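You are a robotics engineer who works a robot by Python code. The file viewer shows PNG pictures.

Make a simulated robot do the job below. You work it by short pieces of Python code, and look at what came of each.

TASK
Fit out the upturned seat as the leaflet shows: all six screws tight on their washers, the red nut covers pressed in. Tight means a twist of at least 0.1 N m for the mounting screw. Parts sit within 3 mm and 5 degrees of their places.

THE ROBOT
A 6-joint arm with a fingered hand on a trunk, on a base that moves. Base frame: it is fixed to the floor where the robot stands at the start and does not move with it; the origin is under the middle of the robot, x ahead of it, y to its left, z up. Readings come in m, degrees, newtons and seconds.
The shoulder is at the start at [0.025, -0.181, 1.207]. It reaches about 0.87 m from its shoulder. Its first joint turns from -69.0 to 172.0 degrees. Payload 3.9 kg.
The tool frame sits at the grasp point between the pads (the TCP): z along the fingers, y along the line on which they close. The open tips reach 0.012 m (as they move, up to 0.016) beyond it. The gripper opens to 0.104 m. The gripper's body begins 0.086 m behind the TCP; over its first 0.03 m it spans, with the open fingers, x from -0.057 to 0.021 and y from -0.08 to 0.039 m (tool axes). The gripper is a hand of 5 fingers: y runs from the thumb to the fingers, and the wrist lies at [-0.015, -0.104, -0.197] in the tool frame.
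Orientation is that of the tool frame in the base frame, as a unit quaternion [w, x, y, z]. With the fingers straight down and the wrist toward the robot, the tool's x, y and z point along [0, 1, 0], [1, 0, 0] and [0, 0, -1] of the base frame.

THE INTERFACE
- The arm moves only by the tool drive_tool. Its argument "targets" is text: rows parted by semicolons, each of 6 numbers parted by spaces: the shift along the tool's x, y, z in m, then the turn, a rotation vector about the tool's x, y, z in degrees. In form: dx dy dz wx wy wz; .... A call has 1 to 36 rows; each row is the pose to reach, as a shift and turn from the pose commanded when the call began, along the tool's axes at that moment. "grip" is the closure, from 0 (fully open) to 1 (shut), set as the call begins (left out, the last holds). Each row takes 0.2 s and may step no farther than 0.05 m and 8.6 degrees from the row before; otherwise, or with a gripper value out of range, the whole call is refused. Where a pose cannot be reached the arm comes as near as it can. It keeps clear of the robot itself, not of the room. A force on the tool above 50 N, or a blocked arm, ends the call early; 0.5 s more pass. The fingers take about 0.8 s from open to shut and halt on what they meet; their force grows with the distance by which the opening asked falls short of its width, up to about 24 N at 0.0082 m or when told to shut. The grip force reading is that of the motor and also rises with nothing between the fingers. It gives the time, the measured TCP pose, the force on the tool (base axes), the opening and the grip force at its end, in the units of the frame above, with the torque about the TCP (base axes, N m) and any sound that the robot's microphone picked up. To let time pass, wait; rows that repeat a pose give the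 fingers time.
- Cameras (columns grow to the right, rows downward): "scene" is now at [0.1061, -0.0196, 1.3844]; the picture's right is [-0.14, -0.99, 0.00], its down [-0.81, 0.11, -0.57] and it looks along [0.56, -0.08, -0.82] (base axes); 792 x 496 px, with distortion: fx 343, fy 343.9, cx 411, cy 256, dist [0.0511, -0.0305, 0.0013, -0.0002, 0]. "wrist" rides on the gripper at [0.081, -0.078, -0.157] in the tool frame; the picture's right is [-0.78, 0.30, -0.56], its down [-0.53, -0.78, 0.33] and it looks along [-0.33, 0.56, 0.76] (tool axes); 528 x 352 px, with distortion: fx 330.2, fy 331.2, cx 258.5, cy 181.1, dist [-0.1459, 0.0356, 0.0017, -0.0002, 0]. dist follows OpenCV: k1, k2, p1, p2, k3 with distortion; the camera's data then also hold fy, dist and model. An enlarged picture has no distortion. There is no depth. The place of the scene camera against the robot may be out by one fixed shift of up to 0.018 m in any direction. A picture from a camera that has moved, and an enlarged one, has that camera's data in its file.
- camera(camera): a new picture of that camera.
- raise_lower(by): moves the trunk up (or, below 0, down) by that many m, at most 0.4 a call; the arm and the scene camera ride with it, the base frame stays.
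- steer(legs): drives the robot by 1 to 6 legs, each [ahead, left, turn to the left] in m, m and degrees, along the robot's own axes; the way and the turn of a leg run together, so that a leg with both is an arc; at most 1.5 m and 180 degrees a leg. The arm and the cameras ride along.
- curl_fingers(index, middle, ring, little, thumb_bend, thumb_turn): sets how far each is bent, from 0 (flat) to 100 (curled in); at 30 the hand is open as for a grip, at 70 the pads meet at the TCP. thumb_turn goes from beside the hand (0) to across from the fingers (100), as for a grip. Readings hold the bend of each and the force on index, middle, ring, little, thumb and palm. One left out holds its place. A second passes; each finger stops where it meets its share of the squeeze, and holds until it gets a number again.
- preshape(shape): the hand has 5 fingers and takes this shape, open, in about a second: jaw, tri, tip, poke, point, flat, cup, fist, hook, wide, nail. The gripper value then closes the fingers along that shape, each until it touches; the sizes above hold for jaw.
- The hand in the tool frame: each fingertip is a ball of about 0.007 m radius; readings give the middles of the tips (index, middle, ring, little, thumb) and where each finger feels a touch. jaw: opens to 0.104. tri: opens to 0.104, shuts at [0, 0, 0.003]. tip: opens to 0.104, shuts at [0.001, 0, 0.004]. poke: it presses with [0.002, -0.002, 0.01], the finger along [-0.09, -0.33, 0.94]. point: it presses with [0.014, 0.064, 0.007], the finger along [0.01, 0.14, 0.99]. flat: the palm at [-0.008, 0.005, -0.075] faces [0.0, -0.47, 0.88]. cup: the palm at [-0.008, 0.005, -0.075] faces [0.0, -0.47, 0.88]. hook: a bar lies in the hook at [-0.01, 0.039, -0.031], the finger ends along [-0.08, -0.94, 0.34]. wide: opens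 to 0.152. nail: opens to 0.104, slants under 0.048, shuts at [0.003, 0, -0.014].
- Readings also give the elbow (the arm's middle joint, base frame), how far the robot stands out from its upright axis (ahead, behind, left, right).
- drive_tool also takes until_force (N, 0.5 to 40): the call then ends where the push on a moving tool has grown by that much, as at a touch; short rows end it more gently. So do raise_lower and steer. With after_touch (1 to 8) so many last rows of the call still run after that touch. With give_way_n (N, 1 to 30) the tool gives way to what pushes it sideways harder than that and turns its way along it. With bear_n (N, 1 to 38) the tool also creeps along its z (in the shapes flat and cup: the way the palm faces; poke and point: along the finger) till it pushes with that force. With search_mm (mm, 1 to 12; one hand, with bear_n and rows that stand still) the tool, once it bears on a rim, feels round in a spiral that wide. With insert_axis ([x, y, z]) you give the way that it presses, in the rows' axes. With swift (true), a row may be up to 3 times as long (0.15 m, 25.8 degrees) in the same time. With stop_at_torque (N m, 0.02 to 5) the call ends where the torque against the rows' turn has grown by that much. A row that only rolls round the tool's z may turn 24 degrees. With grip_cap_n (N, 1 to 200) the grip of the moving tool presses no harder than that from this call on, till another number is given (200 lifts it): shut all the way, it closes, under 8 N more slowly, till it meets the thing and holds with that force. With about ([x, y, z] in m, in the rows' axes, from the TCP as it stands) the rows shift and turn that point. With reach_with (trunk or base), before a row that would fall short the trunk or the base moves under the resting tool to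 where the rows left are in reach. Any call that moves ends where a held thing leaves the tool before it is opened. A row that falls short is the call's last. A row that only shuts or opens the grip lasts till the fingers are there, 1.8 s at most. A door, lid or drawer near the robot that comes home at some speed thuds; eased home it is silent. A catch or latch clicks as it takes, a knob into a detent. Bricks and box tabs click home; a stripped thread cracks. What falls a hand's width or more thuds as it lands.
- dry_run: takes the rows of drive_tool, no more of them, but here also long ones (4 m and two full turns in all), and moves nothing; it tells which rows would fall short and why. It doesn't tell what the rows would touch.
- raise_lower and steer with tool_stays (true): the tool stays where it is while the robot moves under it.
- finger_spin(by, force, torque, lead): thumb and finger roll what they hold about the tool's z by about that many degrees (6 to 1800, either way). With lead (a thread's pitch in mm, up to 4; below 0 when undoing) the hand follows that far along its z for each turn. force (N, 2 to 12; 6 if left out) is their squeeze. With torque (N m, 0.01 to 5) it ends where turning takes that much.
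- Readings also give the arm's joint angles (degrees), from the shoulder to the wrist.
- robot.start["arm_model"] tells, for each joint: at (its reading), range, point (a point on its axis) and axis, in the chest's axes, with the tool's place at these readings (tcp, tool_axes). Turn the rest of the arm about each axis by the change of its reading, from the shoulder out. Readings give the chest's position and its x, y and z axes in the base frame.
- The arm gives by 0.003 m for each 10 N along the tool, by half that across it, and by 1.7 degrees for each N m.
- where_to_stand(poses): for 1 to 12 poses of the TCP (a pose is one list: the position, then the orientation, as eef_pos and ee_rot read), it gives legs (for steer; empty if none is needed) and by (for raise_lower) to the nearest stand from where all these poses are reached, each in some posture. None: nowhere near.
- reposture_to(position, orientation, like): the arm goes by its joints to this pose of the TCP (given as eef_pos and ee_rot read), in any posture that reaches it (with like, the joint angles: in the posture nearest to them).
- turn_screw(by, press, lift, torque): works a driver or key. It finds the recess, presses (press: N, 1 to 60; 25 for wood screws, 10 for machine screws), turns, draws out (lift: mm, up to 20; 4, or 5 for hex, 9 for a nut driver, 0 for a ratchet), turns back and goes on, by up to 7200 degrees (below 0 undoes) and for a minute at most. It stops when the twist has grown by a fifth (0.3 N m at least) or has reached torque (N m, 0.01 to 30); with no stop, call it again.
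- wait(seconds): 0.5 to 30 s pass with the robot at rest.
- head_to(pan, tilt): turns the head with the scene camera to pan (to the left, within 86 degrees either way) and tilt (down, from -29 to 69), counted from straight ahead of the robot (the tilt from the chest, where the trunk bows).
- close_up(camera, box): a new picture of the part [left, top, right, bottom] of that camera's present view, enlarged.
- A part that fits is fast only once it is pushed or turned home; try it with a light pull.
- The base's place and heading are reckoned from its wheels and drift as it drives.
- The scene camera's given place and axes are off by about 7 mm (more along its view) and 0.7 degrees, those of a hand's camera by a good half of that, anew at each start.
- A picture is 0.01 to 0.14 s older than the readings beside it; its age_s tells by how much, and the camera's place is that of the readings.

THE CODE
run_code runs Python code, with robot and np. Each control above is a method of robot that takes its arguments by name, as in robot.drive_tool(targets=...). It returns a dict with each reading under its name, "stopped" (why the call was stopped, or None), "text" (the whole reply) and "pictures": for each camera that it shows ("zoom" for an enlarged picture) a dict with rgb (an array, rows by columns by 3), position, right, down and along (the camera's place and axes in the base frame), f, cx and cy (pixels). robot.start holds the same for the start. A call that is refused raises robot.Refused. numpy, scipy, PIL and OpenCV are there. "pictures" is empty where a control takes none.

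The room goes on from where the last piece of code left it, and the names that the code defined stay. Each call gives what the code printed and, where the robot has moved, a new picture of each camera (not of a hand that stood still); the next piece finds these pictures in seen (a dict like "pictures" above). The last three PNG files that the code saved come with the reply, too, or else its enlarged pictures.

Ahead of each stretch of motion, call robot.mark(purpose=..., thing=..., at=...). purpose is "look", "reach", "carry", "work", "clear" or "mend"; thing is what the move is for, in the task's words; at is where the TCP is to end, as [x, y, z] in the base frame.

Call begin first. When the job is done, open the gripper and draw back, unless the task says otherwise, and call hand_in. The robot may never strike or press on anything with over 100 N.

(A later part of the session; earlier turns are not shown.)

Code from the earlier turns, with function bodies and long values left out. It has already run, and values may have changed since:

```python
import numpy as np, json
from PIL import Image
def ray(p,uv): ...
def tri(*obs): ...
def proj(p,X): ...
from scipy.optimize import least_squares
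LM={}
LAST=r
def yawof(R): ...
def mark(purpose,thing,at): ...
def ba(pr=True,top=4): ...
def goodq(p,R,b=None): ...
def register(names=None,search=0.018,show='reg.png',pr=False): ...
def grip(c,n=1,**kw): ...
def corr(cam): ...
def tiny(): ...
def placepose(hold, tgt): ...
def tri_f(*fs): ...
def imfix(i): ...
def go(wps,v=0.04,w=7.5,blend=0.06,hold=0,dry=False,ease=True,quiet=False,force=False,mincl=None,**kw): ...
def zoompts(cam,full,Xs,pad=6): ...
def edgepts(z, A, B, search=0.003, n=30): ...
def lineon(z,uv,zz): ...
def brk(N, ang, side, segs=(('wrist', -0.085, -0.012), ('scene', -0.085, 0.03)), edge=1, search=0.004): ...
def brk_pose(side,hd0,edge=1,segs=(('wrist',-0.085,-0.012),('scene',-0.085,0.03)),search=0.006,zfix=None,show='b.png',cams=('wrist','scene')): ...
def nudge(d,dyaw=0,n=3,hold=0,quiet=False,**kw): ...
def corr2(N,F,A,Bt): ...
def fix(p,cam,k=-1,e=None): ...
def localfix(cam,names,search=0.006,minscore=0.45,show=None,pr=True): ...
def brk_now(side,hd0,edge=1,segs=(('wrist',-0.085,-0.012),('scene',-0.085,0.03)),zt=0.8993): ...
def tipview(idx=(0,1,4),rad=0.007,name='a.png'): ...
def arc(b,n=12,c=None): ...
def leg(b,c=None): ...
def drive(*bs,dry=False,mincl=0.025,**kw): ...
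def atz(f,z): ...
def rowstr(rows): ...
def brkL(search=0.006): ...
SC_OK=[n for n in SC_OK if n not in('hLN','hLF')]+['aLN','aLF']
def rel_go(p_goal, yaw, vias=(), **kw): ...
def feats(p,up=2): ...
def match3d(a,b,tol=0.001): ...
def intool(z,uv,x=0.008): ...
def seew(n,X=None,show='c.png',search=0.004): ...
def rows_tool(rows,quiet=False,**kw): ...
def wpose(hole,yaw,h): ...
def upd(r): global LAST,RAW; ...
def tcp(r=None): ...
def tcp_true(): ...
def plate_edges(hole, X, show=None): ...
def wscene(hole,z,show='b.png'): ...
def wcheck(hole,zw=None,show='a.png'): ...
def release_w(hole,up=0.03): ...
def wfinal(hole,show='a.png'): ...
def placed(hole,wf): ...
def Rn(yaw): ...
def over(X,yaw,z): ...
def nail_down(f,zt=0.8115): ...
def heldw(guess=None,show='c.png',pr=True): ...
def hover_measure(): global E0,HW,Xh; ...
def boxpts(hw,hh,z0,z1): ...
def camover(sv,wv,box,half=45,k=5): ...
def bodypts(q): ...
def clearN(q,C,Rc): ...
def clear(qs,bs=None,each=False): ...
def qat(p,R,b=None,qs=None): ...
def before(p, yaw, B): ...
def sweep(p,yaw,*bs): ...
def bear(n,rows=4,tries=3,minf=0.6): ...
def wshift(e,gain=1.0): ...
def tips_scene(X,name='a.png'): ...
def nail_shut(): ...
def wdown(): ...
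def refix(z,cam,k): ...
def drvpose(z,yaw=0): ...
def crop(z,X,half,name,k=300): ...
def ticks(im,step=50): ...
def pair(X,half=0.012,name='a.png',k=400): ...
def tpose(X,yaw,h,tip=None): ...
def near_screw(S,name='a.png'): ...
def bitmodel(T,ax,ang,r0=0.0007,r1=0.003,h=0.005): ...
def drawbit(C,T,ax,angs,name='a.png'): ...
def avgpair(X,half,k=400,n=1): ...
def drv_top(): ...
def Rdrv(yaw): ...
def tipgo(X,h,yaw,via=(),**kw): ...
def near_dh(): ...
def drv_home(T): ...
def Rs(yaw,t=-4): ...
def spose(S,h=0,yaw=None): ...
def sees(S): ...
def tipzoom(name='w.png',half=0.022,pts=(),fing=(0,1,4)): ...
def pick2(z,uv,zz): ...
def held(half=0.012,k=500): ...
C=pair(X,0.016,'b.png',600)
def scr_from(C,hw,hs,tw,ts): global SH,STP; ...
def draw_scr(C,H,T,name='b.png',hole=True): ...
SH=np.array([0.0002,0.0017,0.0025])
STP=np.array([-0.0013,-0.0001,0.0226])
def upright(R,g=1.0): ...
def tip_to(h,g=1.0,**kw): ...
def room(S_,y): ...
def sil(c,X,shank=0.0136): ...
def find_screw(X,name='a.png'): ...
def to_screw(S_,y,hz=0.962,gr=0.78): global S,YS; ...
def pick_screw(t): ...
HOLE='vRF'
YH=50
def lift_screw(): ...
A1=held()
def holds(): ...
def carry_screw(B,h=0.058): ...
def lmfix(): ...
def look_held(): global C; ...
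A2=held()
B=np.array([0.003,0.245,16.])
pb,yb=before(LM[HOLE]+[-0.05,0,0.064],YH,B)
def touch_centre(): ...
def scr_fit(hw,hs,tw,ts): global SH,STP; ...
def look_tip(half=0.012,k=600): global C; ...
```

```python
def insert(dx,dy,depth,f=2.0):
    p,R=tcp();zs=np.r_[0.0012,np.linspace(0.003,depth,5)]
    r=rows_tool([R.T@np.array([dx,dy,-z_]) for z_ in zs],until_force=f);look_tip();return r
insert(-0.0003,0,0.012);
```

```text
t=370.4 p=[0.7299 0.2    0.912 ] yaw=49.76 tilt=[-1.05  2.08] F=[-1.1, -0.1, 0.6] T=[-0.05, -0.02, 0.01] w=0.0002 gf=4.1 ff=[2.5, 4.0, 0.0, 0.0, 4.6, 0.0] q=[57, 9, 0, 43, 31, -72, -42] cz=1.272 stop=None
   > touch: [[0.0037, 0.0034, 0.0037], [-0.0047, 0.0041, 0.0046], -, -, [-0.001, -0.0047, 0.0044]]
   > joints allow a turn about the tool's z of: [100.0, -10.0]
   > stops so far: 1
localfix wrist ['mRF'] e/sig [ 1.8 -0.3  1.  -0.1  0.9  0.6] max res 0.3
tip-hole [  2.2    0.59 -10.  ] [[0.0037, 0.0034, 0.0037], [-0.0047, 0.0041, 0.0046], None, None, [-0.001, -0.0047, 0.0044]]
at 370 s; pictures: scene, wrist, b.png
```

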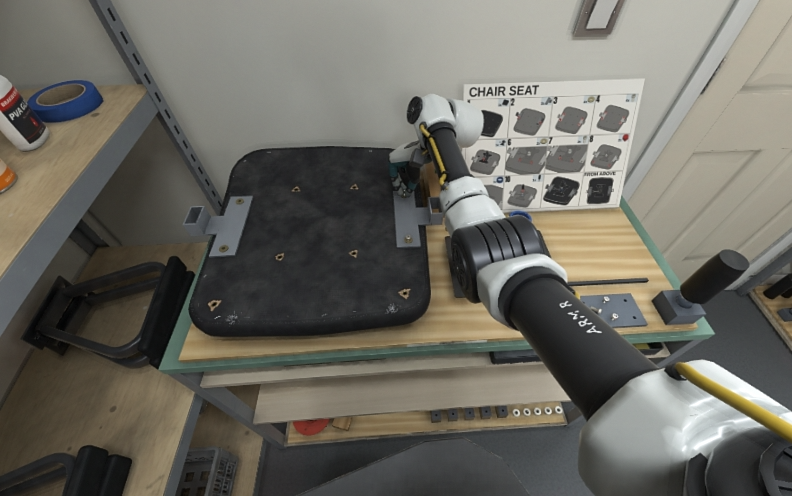

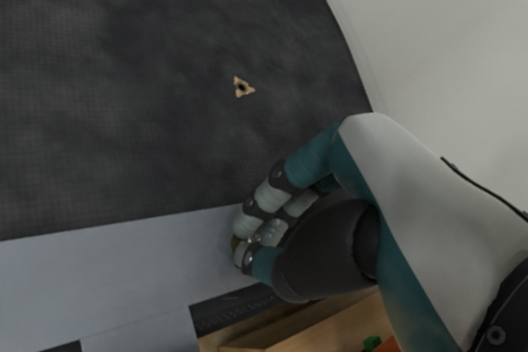

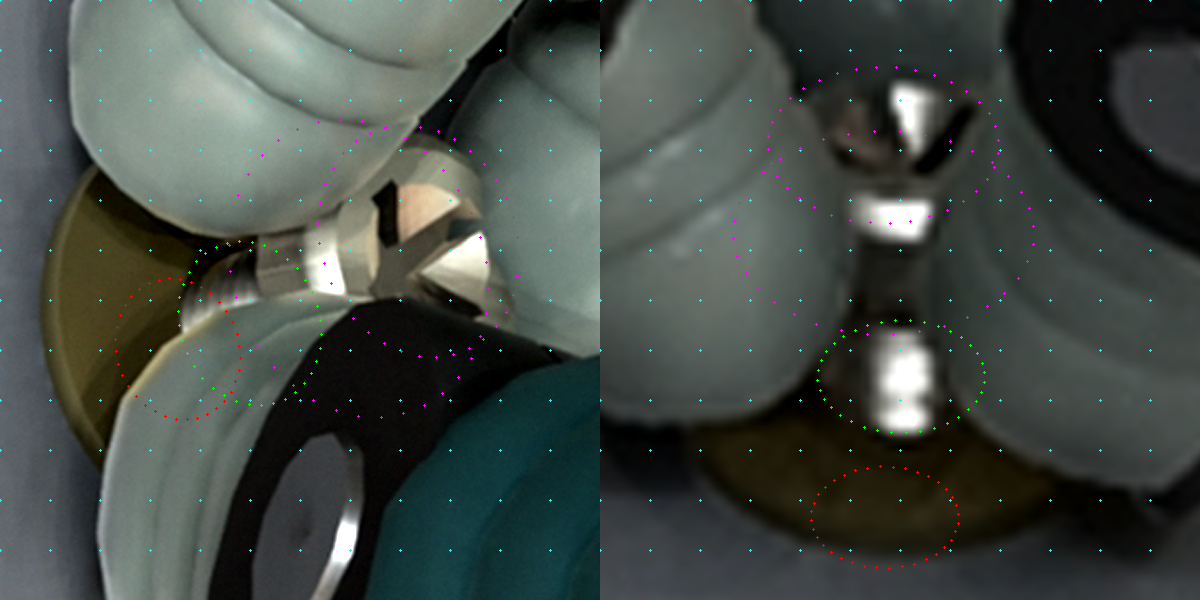

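```python
def let_go(gr=0.78):
    mark('clear','screw',LM[HOLE]+[0,0,0.03])
    p,R=tcp();rows_tool([R.T@np.array([0,0,z_]) for z_ in(0,0,0.004,0.011)],grip=gr)
    global C
    lmfix();C=pair(LM[HOLE]+[0,0,0.004],0.014,'b.png',600)
let_go()
```

```text
t=372.3 p=[0.7279 0.2006 0.9242] yaw=49.76 tilt=[-1.08  2.11] F=[-0.8, -0.5, 0.2] T=[-0.02, 0.01, 0.05] w=0.0252 gf=0.1 ff=[0.0, 0.0, 0.1, 0.0, 0.1, 0.0] q=[57, 9, 0, 46, 31, -74, -40] cz=1.272 stop=None
   > joints allow a turn about the tool's z of: [100.0, -10.0]
   > stops so far: 1
localfix wrist ['mRF'] e/sig [ 1.2 -1.1  0.2  0.3  0.5  0.6] max res 0.2
at 372 s; pictures: scene, wrist, b.png
```

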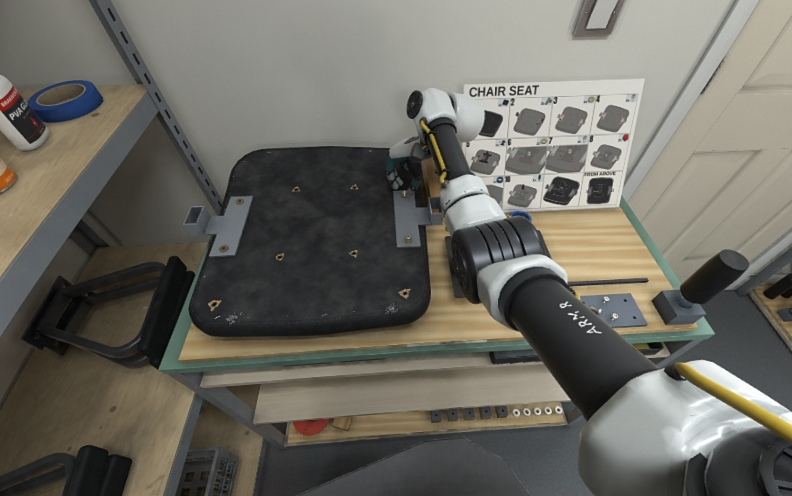

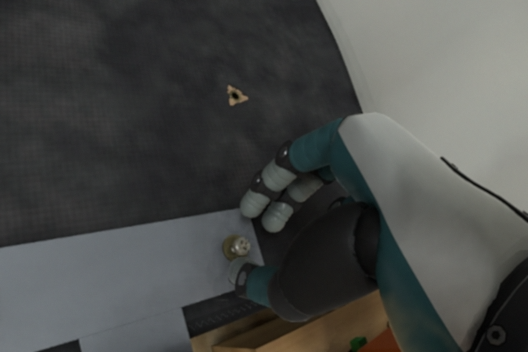

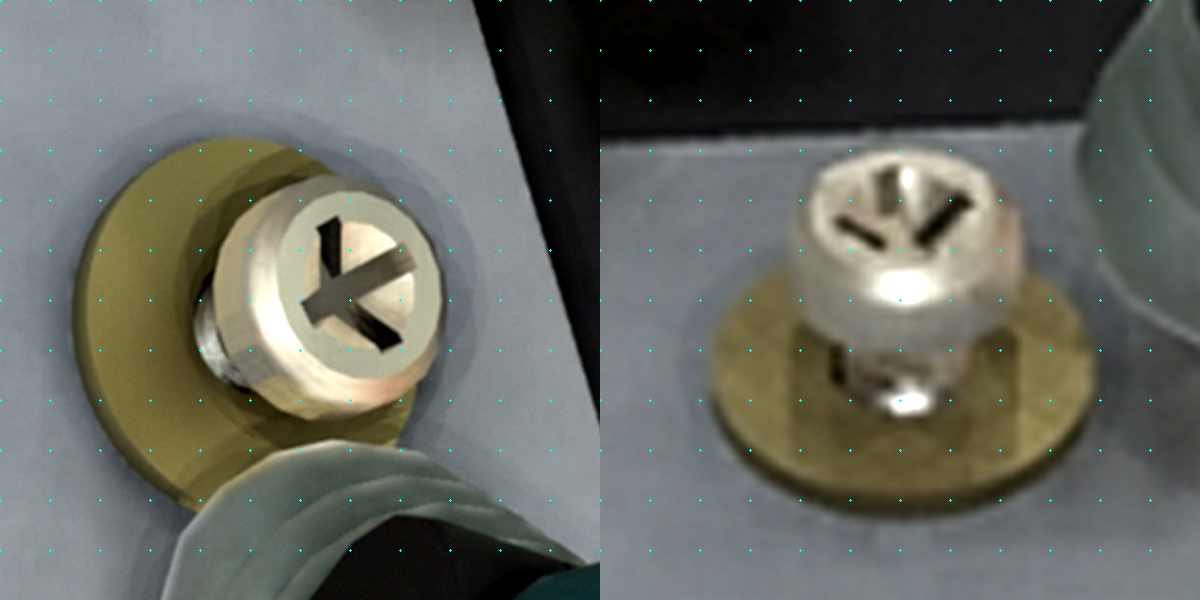

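```python
SC_OK.remove('vRF');SC_OK.remove('s5')
HEAD={'vRN':np.array([0.5876,0.2023,0.9113]),'vRF':tri((C['wrist'],(360,285)),(C['scene'],(303,207)))[0]};print(HEAD)
t=to_screw('s5',-60,hz=0.968)
```

```text
{'vRN': array([0.5876, 0.2023, 0.9113]), 'vRF': array([0.729 , 0.2015, 0.9108])}
sweep clearance 0.111 hand-column at step 19, base max x 0.003, tcp x max 0.543 end [ 0.416 -0.18   0.967] yaw -55 | base [ 0.0072  0.2408 -6.319 ]
t=378.0 p=[ 0.4125 -0.1816  0.9667] yaw=-55.41 tilt=[ 2.36 -2.89] F=[0.0, 0.2, -0.6] T=[0.02, 0.01, -0.01] w=0.0252 gf=0.0 ff=[0.0, 0.0, 0.0, 0.1, 0.0, 0.1] q=[15, 16, 0, 115, -14, -100, 43] cz=1.271 stop=None
   > stops so far: 1
registered on 10/10: shift at base [-1.2 -1.8] mm, turn 0.34 deg, rms 0.14 mm; out: []
t=379.9 p=[ 0.4159 -0.2032  0.856 ] yaw=-59.97 tilt=[ 2.1  -3.31] F=[-0.1, -0.4, -0.2] T=[-0.02, 0.04, -0.01] w=0.0252 gf=0.1 ff=[0.1, 0.0, 0.0, 0.0, 0.0, 0.1] q=[7, 15, 0, 100, -18, -82, 54] cz=1.271 stop=None
   > joints allow a turn about the tool's z of: [70.0, -160.0]
   > stops so far: 1
localfix wrist ['s2', 's4', 'kN'] e/sig [ 1.3 -0.1  0.8  0.1  5.2  0.2] max res 1.3
screw [ 0.4147 -0.2018  0.8357] off LM [ 0.2 -0.   0. ] in tool [-2.37 -0.7  19.91] score 0.81
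at 380 s; pictures: scene, wrist, a.png
```

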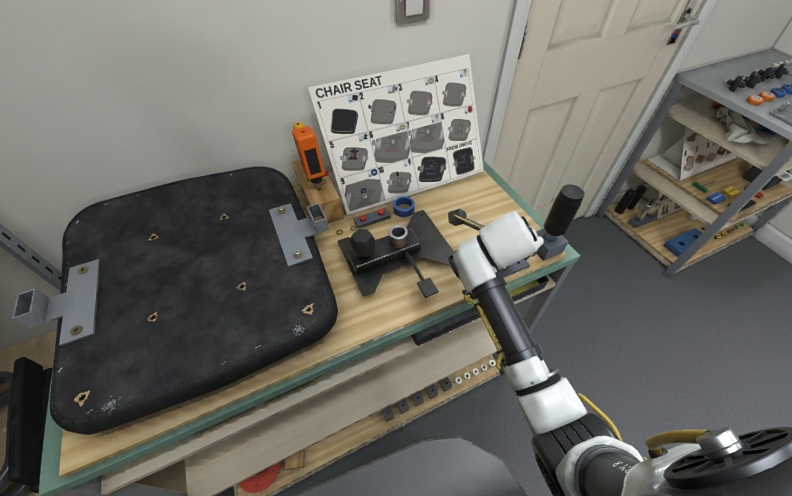

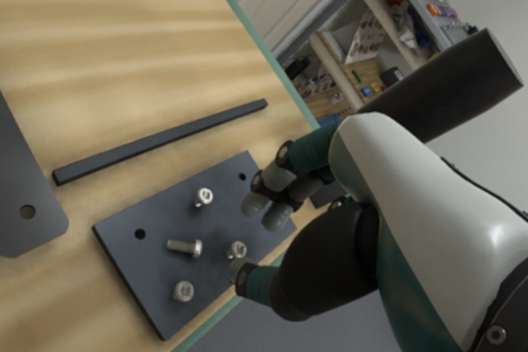

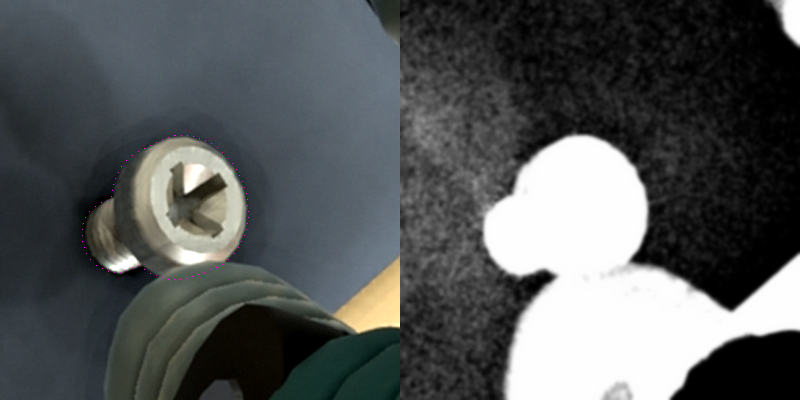

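```python
HT=np.array([-0.0008,0.0012,0.0009])
t[2]-=0.0003
ok=pick_screw(t)
```

```text
t=381.0 p=[ 0.4134 -0.2044  0.8375] yaw=-59.87 tilt=[ 2.   -3.33] F=[0.9, -0.2, 0.1] T=[-0.04, -0.01, -0.01] w=0.0252 gf=0.0 ff=[0.0, 0.0, 0.0, 0.1, 0.1, 0.1] q=[6, 14, 0, 98, -19, -79, 55] cz=1.271 stop=None
   > joints allow a turn about the tool's z of: [80.0, -160.0]
   > stops so far: 1
t=382.6 p=[ 0.4133 -0.2046  0.8376] yaw=-59.88 tilt=[ 2.02 -3.33] F=[-0.4, 0.4, 0.5] T=[0.0, -0.03, 0.02] w=0.0041 gf=3.7 ff=[2.0, 1.4, 0.0, 0.0, 2.6, 0.1] q=[6, 14, 0, 98, -19, -79, 55] cz=1.271 stop=None
   > mean force: [-0.07, 0.06, 0.05]
   > touch: [[0.0064, 0.0051, 0.0038], [-0.0034, 0.0026, 0.004], -, -, [0.0005, -0.0038, 0.0028]]
   > joints allow a turn about the tool's z of: [80.0, -160.0]
   > stops so far: 1
   tips [[0.0083, 0.0087, 0.0039], [-0.0091, 0.0052, 0.0025], [-0.0245, -0.0074, -0.0579], [-0.0362, -0.0084, -0.0641], [-0.0003, -0.0108, 0.0021]]
[[0.0064, 0.0051, 0.0038], [-0.0034, 0.0026, 0.004], None, None, [0.0005, -0.0038, 0.0028]]
at 383 s; pictures: scene, wrist, a.png
```

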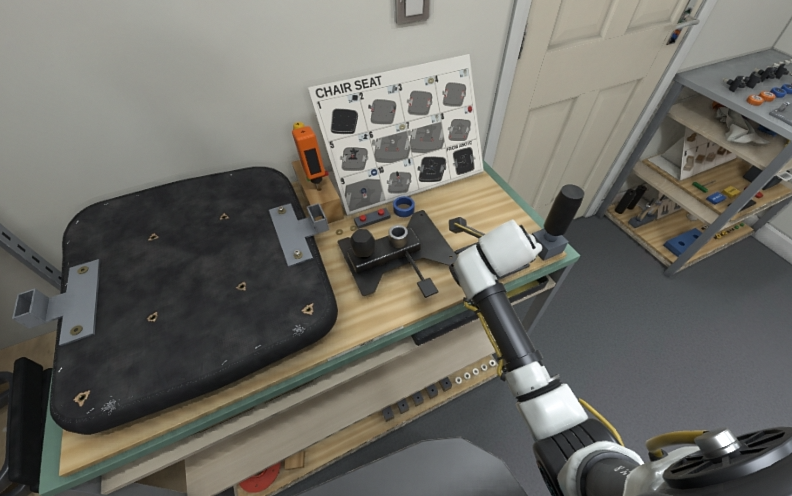

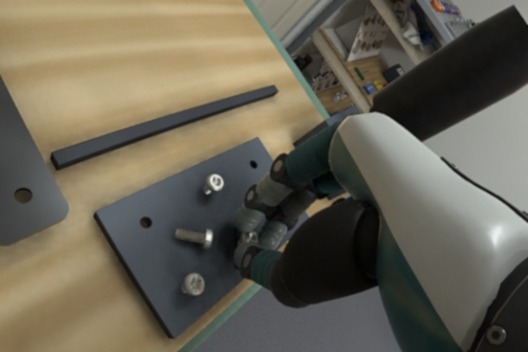

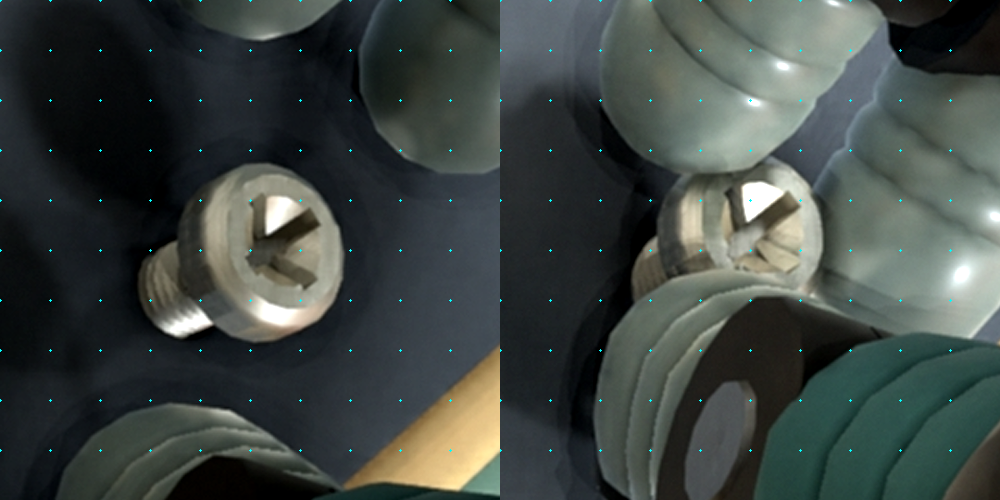

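```python
HOLE='vLN';YH=85
mark('carry','bracket screw',LM[HOLE]+[0,0,0.014])
A0=held()
rows_tool([[0,0,-z_] for z_ in(0.0015,0.003,0.0045)]);print(LAST.get('touch'),LAST['fingertips']);A1=held()
Image.fromarray(np.hstack([ticks(a['rgb']) for a in(A0,A1)])).save('a.png')
```

```text
t=383.4 p=[ 0.4114 -0.2029  0.8406] yaw=-59.93 tilt=[ 2.04 -3.28] F=[-0.1, -0.9, -0.4] T=[0.0, 0.0, 0.01] w=0.0023 gf=3.4 ff=[2.8, 1.8, 0.0, 0.0, 2.9, 0.0] q=[6, 14, 0, 99, -19, -80, 55] cz=1.271 stop=None
   > touch: [[0.0049, 0.0048, 0.005], [-0.0028, 0.0025, 0.0038], -, -, [0.0007, -0.0039, 0.0044]]
   > joints allow a turn about the tool's z of: [80.0, -160.0]
   > stops so far: 1
[[0.0049, 0.0048, 0.005], [-0.0028, 0.0025, 0.0038], None, None, [0.0007, -0.0039, 0.0044]] [[0.0088, 0.0082, 0.004], [-0.0096, 0.0044, 0.0037], [-0.0254, -0.0056, -0.0625], [-0.0372, -0.0068, -0.0677], [0.0003, -0.0098, 0.0032]]
at 383 s; pictures: scene, wrist, a.png
```

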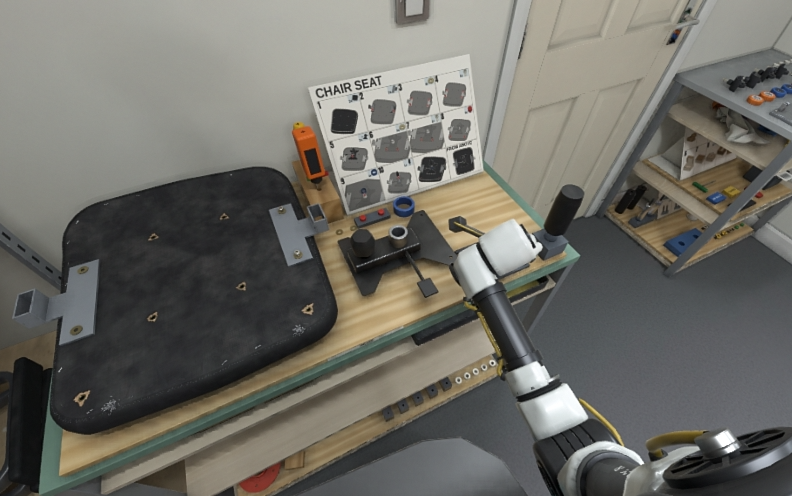

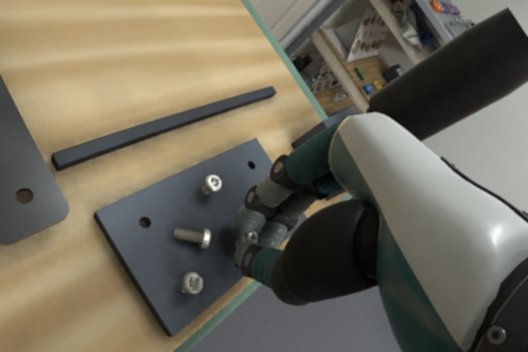

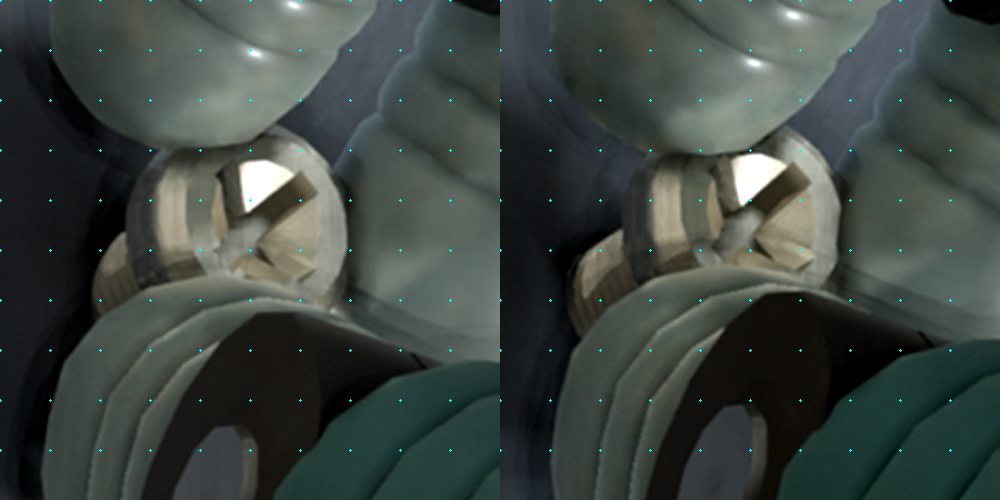

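```python
rows_tool([[0,0,0.002],[0,0,0.004]],quiet=True)
rows_tool([[0,0,0],[0.0008,0,0.0022]],grip=0.87);print(LAST.get('touch'))
A=held(0.016);r=grip(1.0,grip_cap_n=4);print(r.get('touch'))
Image.fromarray(np.hstack([ticks(a['rgb']) for a in(A,held(0.016))])).save('a.png')
```

```text
t=385.7 p=[ 0.412  -0.2031  0.8363] yaw=-59.88 tilt=[ 2.07 -3.31] F=[-0.5, 0.0, 1.3] T=[0.02, 0.01, -0.02] w=0.0140 gf=0.0 ff=[0.0, 0.0, 0.0, 0.0, 0.3, 0.1] q=[6, 14, 0, 98, -19, -79, 55] cz=1.271 stop=None
   > touch: [-, -, -, -, [0.0026, -0.0182, 0.0118]]
   > joints allow a turn about the tool's z of: [80.0, -160.0]
   > stops so far: 1
[None, None, None, None, [0.0026, -0.0182, 0.0118]]
t=386.6 p=[ 0.4121 -0.2032  0.8363] yaw=-59.88 tilt=[ 2.07 -3.33] F=[-0.5, -0.1, 0.1] T=[-0.01, -0.02, 0.01] w=0.0035 gf=3.8 ff=[1.6, 1.7, 0.0, 0.0, 2.5, 0.1] q=[6, 14, 0, 98, -19, -79, 55] cz=1.271 stop=None
   > mean force: [-0.31, 0.2, 0.01]
   > touch: [[0.004, 0.0039, 0.0039], [-0.0048, 0.0047, 0.0036], -, -, [0.0, -0.0031, 0.0041]]
   > joints allow a turn about the tool's z of: [80.0, -160.0]
   > stops so far: 1
   tips [[0.0085, 0.0075, 0.0046], [-0.0091, 0.0103, 0.0045], [-0.0252, -0.0069, -0.0571], [-0.0353, -0.0078, -0.0641], [0.0003, -0.0099, 0.0029]]
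[[0.004, 0.0039, 0.0039], [-0.0048, 0.0047, 0.0036], None, None, [0.0, -0.0031, 0.0041]]
at 387 s; pictures: scene, wrist, a.png
```

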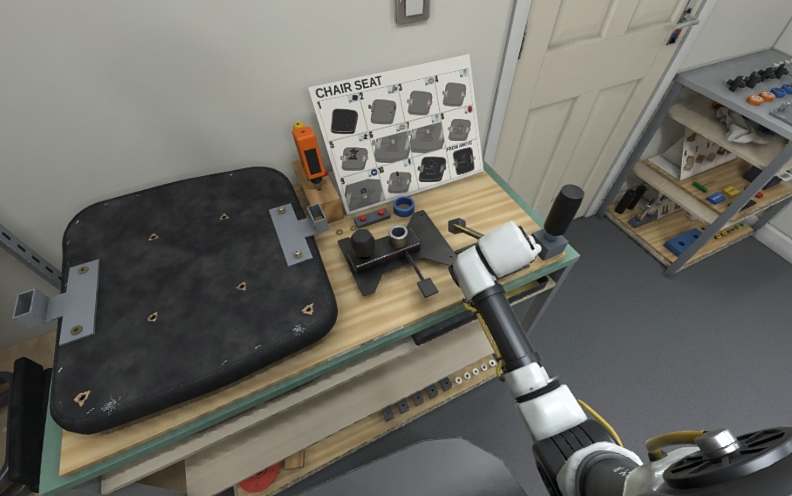

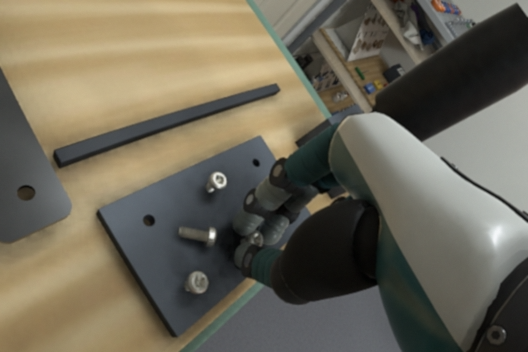

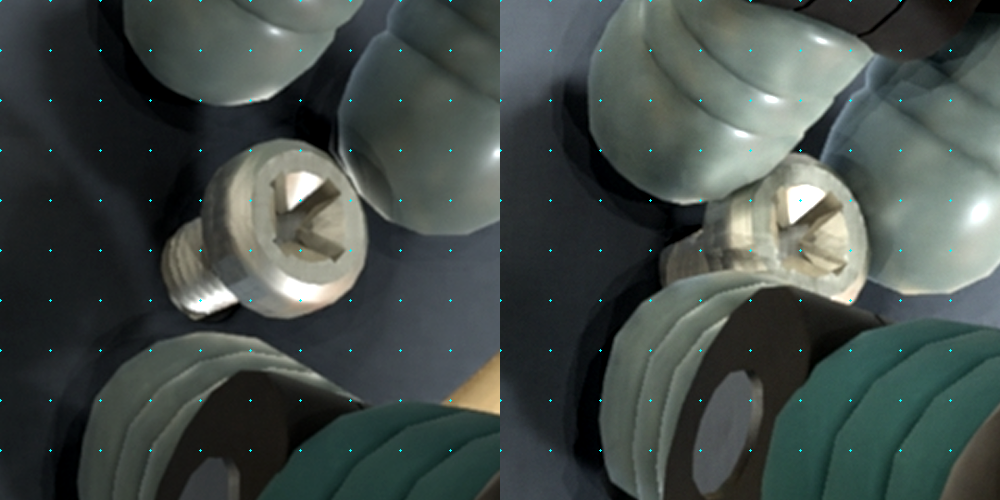

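```python
B=np.array([0.003,0.245,50.])
pb,yb=before(LM[HOLE]+[-0.01,-0.005,0.068],YH,B);sweep(pb,yb,B)
assert lift_screw()
def carry_screw(B,off=(-0.01,-0.005,0.068)):
    p,R=tcp();pb,yb=before(LM[HOLE]+off,YH,B)
    go([(p+[0.01,0.03,0.06],Rs(yawof(R)+8)),(pb,Rs(yb))],quiet=True);print(LAST.get('touch'))
    assert holds()
    drive(B);register(show=None);ba(pr=False);assert holds()
    go([(LM[HOLE]+[0,0,0.040],Rs(YH))],v=0.03)
    look_held();print(LAST.get('touch'))
carry_screw(B)
```

```text
[ 0.604 -0.054  0.969] 29 q [ 45.   9.   0.  76.  29. -89. -32.] err 0.0000 qual 21 (np.float64(0.04582913319640687), 'hand-driver at step 6')
t=388.4 p=[ 0.4094 -0.2007  0.8686] yaw=-59.88 tilt=[ 2.07 -3.32] F=[0.5, 0.6, 0.6] T=[0.0, 0.01, 0.01] w=0.0023 gf=4.2 ff=[2.3, 3.0, 0.1, 0.0, 3.7, 0.0] q=[7, 15, 0, 103, -18, -84, 53] cz=1.271 stop=None
   > touch: [[0.0043, 0.004, 0.005], [-0.0048, 0.0055, 0.0039], -, -, [0.0001, -0.0027, 0.0043]]
   > joints allow a turn about the tool's z of: [70.0, -150.0]
   > stops so far: 1
[[0.0043, 0.004, 0.005], [-0.0048, 0.0055, 0.0039], None, None, [0.0001, -0.0027, 0.0043]] [[0.0085, 0.007, 0.0037], [-0.0077, 0.0091, 0.0039], [-0.025, -0.0065, -0.0621], [-0.0357, -0.0061, -0.067], [-0.0003, -0.0091, 0.0036]]
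[[0.0043, 0.0038, 0.0035], [-0.0053, 0.0057, 0.0035], None, None, [-0.0007, -0.0032, 0.0038]]
sweep clearance 0.049 hand-driver at step 6, base max x 0.006, tcp x max 0.674 end [0.582 0.579 0.968] yaw 85 | base [ 0.0016  0.2485 51.9475]
t=394.8 p=[0.5748 0.598  0.9684] yaw=86.26 tilt=[0.35 3.52] F=[0.7, 0.1, 0.5] T=[0.01, 0.01, -0.03] w=0.0019 gf=4.2 ff=[1.3, 2.7, 0.1, 0.0, 3.2, 0.1] q=[43, 10, 0, 79, 31, -87, -31] cz=1.273 stop=None
   > touch: [[0.004, 0.0034, 0.0041], [-0.0064, 0.0049, 0.004], -, -, [-0.0006, -0.0026, 0.0031]]
   > stops so far: 1
registered on 7/7: shift at base [1.6 6.3] mm, turn -0.88 deg, rms 0.10 mm; out: []
t=396.1 p=[0.5903 0.5843 0.9407] yaw=84.93 tilt=[0.19 3.94] F=[-0.5, 0.8, 0.1] T=[0.01, -0.01, -0.02] w=0.0024 gf=4.4 ff=[1.2, 2.7, 0.0, 0.0, 3.1, 0.0] q=[41, 12, 0, 78, 33, -83, -32] cz=1.273 stop=None
   > touch: [[0.0044, 0.0052, 0.0049], [-0.0052, 0.0052, 0.0039], -, -, [-0.0008, -0.0031, 0.0037]]
   > joints allow a turn about the tool's z of: [140.0, -50.0]
   > stops so far: 1
localfix wrist ['cL', 'vLN', 'vLF'] e/sig [-2.   0.8  0.3 -3.  -3.3  1.6] max res 0.8
[[0.0044, 0.0052, 0.0049], [-0.0052, 0.0052, 0.0039], None, None, [-0.0008, -0.0031, 0.0037]]
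at 396 s; pictures: scene, wrist, a.png
```

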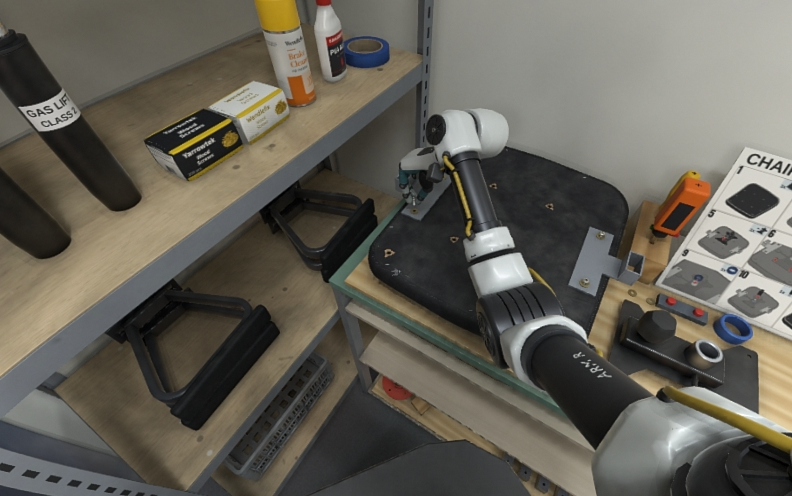

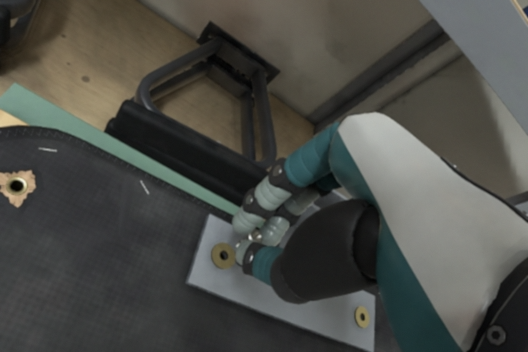

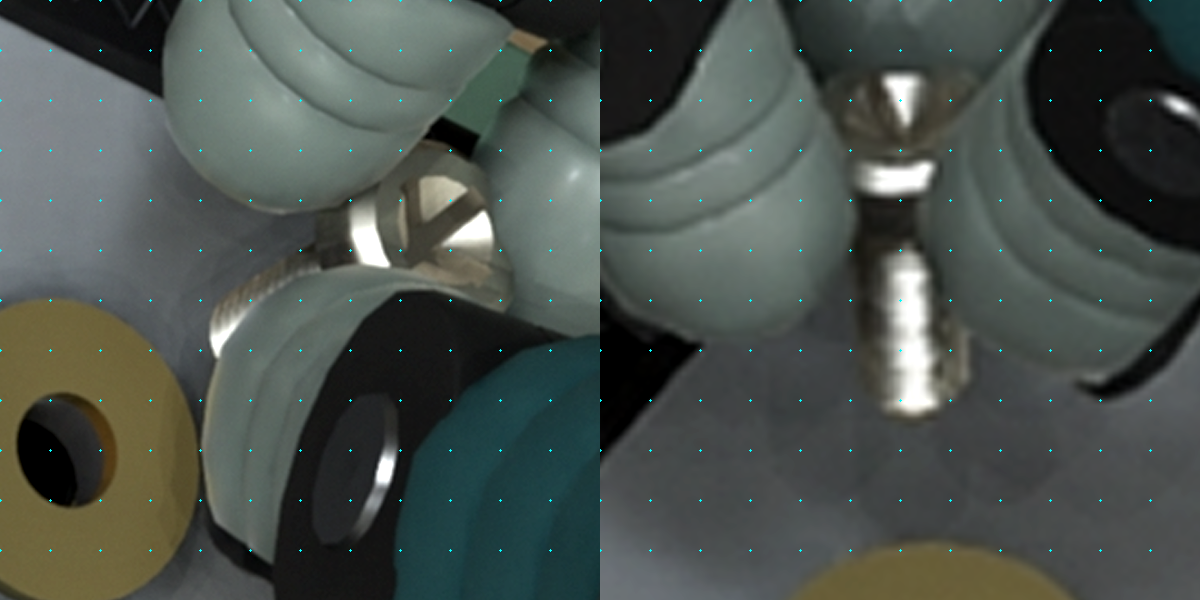

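```python
scr_fit((442,228),(302,104),(257,333),(315,388))
tip_to(0.003,0.8,v=0.012);look_tip()
```

```text
head [-0.2  2.6  0.2] tip [-1.6  1.2 20.5] e [ 0.2 -0.4 -0.1] lean [ 3.6 -0.6] max res 0.8 tip-hole [ 0.1  2.2 19.3]
t=397.0 p=[0.5888 0.5822 0.9251] yaw=84.85 tilt=[-2.31  4.5 ] F=[1.8, 0.5, -0.7] T=[-0.01, 0.0, 0.01] w=0.0022 gf=4.0 ff=[1.4, 2.6, 0.0, 0.0, 3.1, 0.0] q=[40, 12, 0, 75, 36, -82, -33] cz=1.273 stop=None
   > touch: [[0.0026, 0.0045, 0.0047], [-0.0058, 0.0053, 0.004], -, -, [-0.0003, -0.0029, 0.0033]]
   > joints allow a turn about the tool's z of: [140.0, -40.0]
   > stops so far: 1
localfix wrist ['cL', 'vLF'] e/sig [-1.5 -1.3 -0.3 -0.6 -4.   1.9] max res 0.6
tip-hole [0.14 0.06 4.43] [[0.0026, 0.0045, 0.0047], [-0.0058, 0.0053, 0.004], None, None, [-0.0003, -0.0029, 0.0033]]
at 397 s; pictures: scene, wrist, b.png
```

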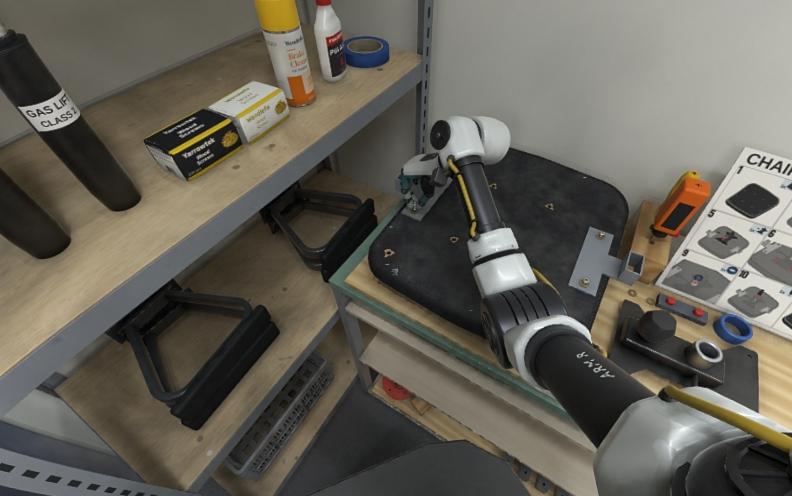

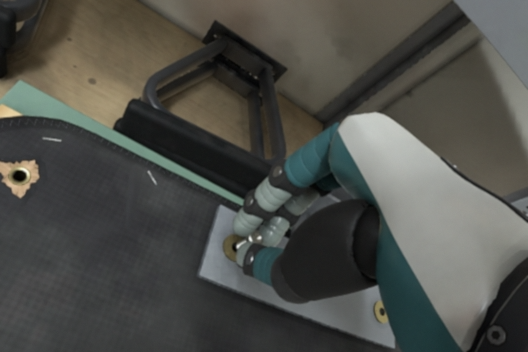

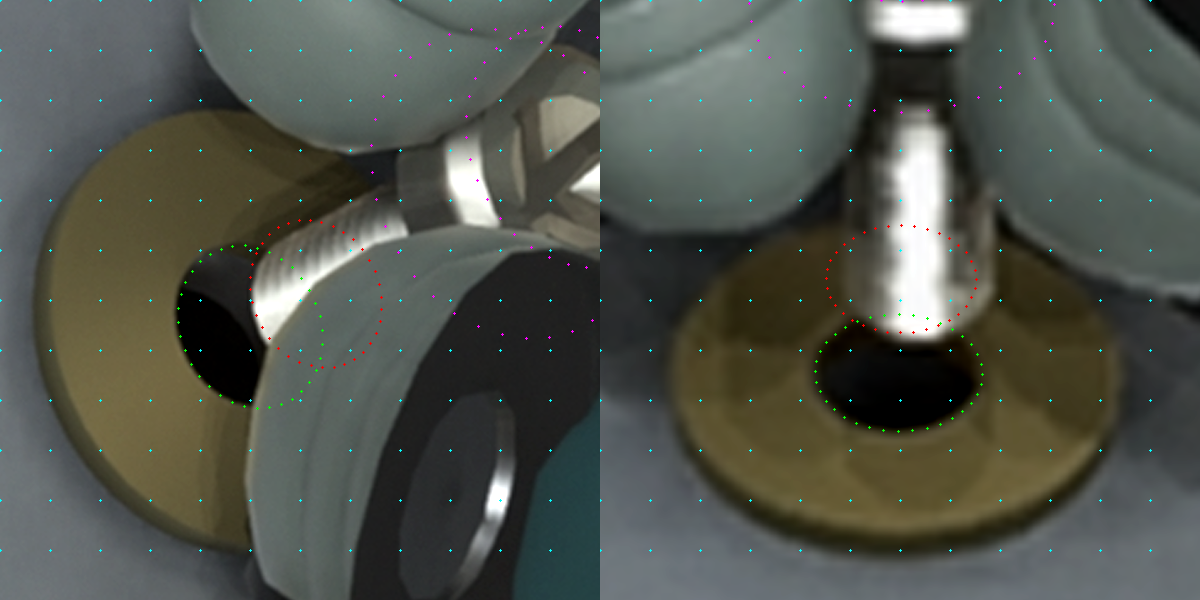

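```python
def tip_rel(tw,hw,ts,hs,h0=0.003,X0=None):
    X0=LM[HOLE] if X0 is None else X0
    def res(d):
        o=[]
        for c,t_,h_ in((C['wrist'],tw,hw),(C['scene'],ts,hs)): o+=list(((proj(c,X0+d/1000)[0]-proj(c,X0)[0])-(np.array(t_)-h_))/6)
        return o+[(d[2]-h0*1000)/0.7]
    s=least_squares(res,[0,0,3]);print('tip-hole',s.x.round(2),np.round(s.fun,1));return s.x/1000
d=tip_rel((312,306),(249,325),(320,297),(297,374),0.0037)
insert(-d[0],-d[1],d[2]+0.0088);
```

```text
tip-hole [ 0.73 -0.28  3.92] [-0.2  1.1 -1.  -0.4  0.3]
t=398.5 p=[0.5881 0.5809 0.912 ] yaw=84.80 tilt=[-2.33  4.51] F=[0.2, 0.2, -0.6] T=[-0.03, -0.02, 0.03] w=0.0019 gf=3.9 ff=[1.5, 2.7, 0.0, 0.0, 3.0, 0.0] q=[40, 12, 0, 74, 36, -80, -34] cz=1.273 stop=None
   > touch: [[0.0029, 0.0041, 0.0046], [-0.0058, 0.0054, 0.0043], -, -, [-0.0015, -0.0029, 0.0043]]
   > joints allow a turn about the tool's z of: [140.0, -40.0]
   > stops so far: 1
localfix wrist ['cL'] e/sig [-0.5  0.6  0.4 -0.6 -0.5 -0. ] max res 0.2
tip-hole [-1.75  1.21 -9.85] [[0.0029, 0.0041, 0.0046], [-0.0058, 0.0054, 0.0043], None, None, [-0.0015, -0.0029, 0.0043]]
at 399 s; pictures: scene, wrist, b.png
```

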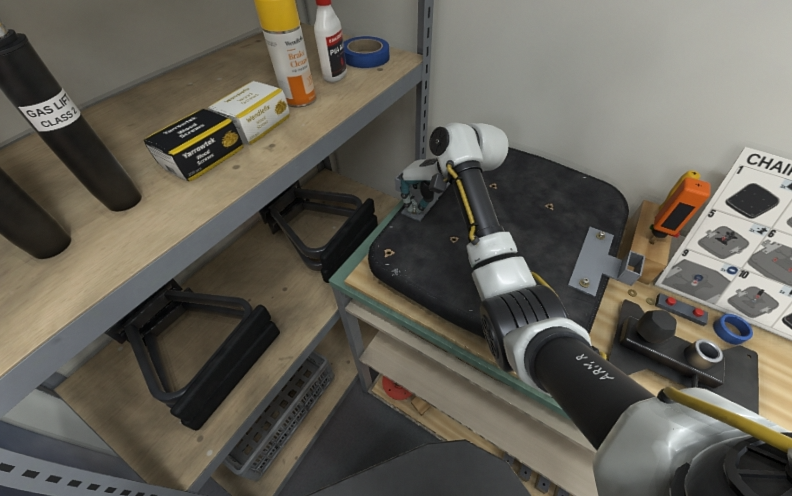

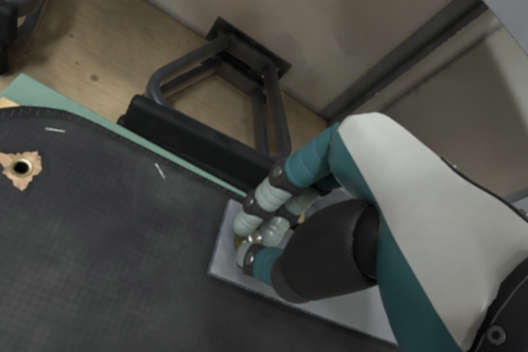

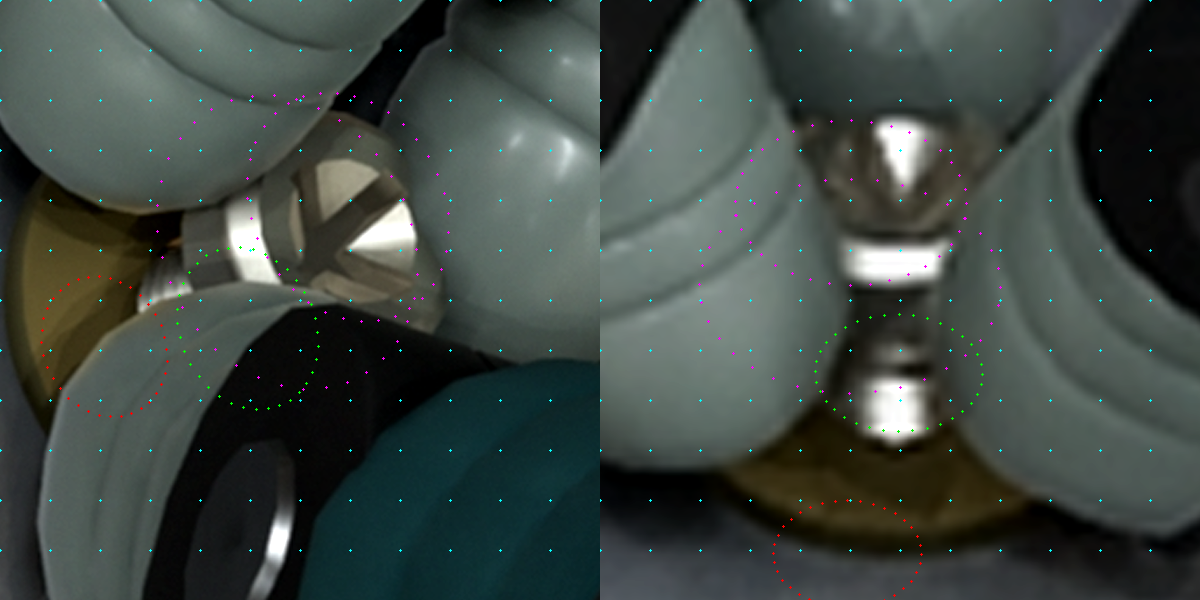

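```python
let_go();SC_OK.remove('vLN')
```

```text
t=400.5 p=[0.5891 0.5827 0.9243] yaw=84.83 tilt=[-2.22  4.62] F=[0.6, -0.3, -0.2] T=[-0.02, 0.01, 0.01] w=0.0237 gf=0.0 ff=[0.1, 0.1, 0.1, 0.0, 0.0, 0.0] q=[40, 12, 0, 75, 36, -81, -33] cz=1.273 stop=None
   > joints allow a turn about the tool's z of: [140.0, -40.0]
   > stops so far: 1
localfix wrist ['cL'] e/sig [-2.6  1.4  0.9 -1.3 -1.8 -0.2] max res 0.4
at 401 s; pictures: scene, wrist, b.png
```

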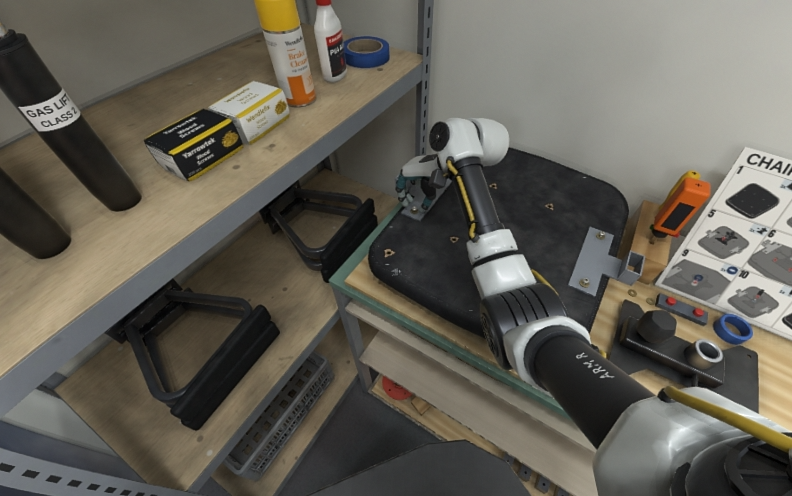

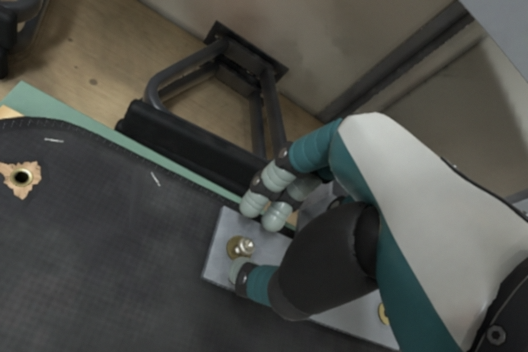

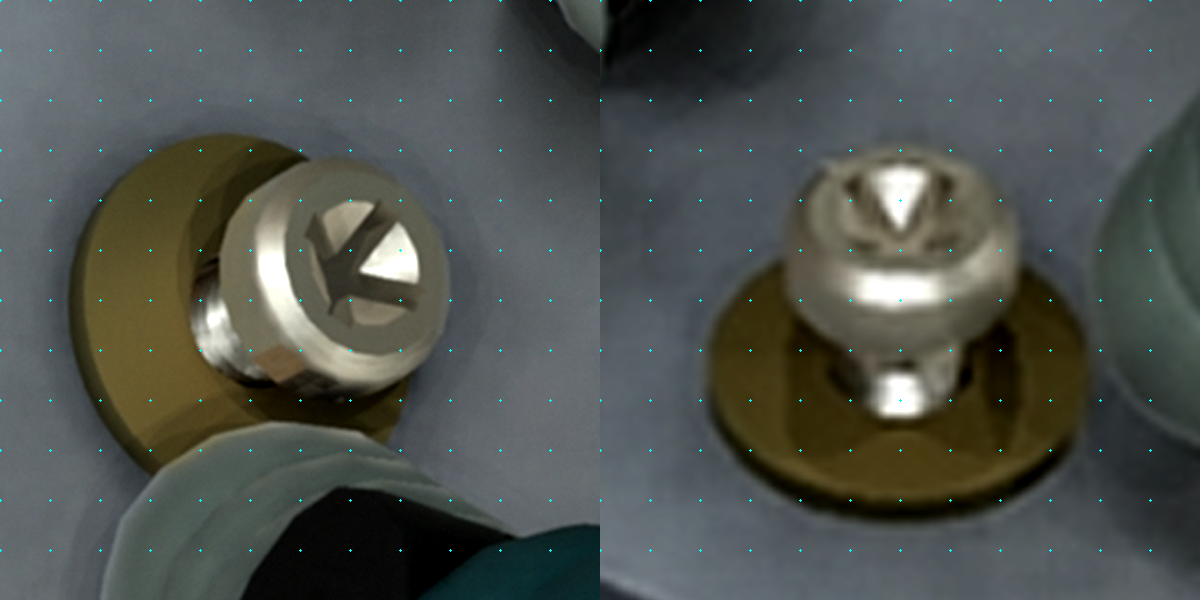

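```python
HEAD['vLN']=LM['vLN']+[0.0001,0,0.010]
print([(y,round(room('s2',y)*1000,1),goodq(spose('s2',0,y),Rs(y),np.array([0.003,0.245,-6.]))[1].round()) for y in(0,10,20)])
SC_OK.remove('s2')
t=to_screw('s2',10,hz=0.968,gr=0.8)
```

```text
[(0, np.float64(2.7), np.float64(22.0)), (10, np.float64(6.1), np.float64(22.0)), (20, np.float64(9.4), np.float64(23.0))]
sweep clearance 0.100 hand-driver at step 7, base max x 0.004, tcp x max 0.621 end [ 0.45  -0.181  0.967] yaw 15 | base [ 0.0015  0.2458 -7.9012]
t=405.8 p=[ 0.4404 -0.1923  0.9663] yaw=13.29 tilt=[3.66 1.24] F=[0.4, -0.2, -0.4] T=[0.0, 0.04, -0.02] w=0.0212 gf=0.1 ff=[0.0, 0.0, 0.0, 0.0, 0.0, 0.0] q=[12, 47, 0, 110, 55, -73, -5] cz=1.273 stop=None
   > stops so far: 1
registered on 10/10: shift at base [-1.3 -5.1] mm, turn 1.14 deg, rms 0.08 mm; out: []
t=407.6 p=[ 0.4537 -0.1995  0.8548] yaw=9.84 tilt=[3.84 0.81] F=[0.2, 0.6, 0.9] T=[0.04, 0.0, -0.02] w=0.0212 gf=0.0 ff=[0.0, 0.0, 0.1, 0.0, 0.0, 0.1] q=[9, 36, 0, 97, 45, -63, -13] cz=1.273 stop=None
   > joints allow a turn about the tool's z of: [160.0, -100.0]
   > stops so far: 1
localfix wrist ['s4', 'kN'] e/sig [ 2.  -0.1 -0.3  0.3  2.  -0.5] max res 0.8
screw [ 0.4547 -0.2016  0.8357] off LM [0.2 0.3 0. ] in tool [-4.2  -1.17 18.43] score 0.77
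at 408 s; pictures: scene, wrist, a.png
```

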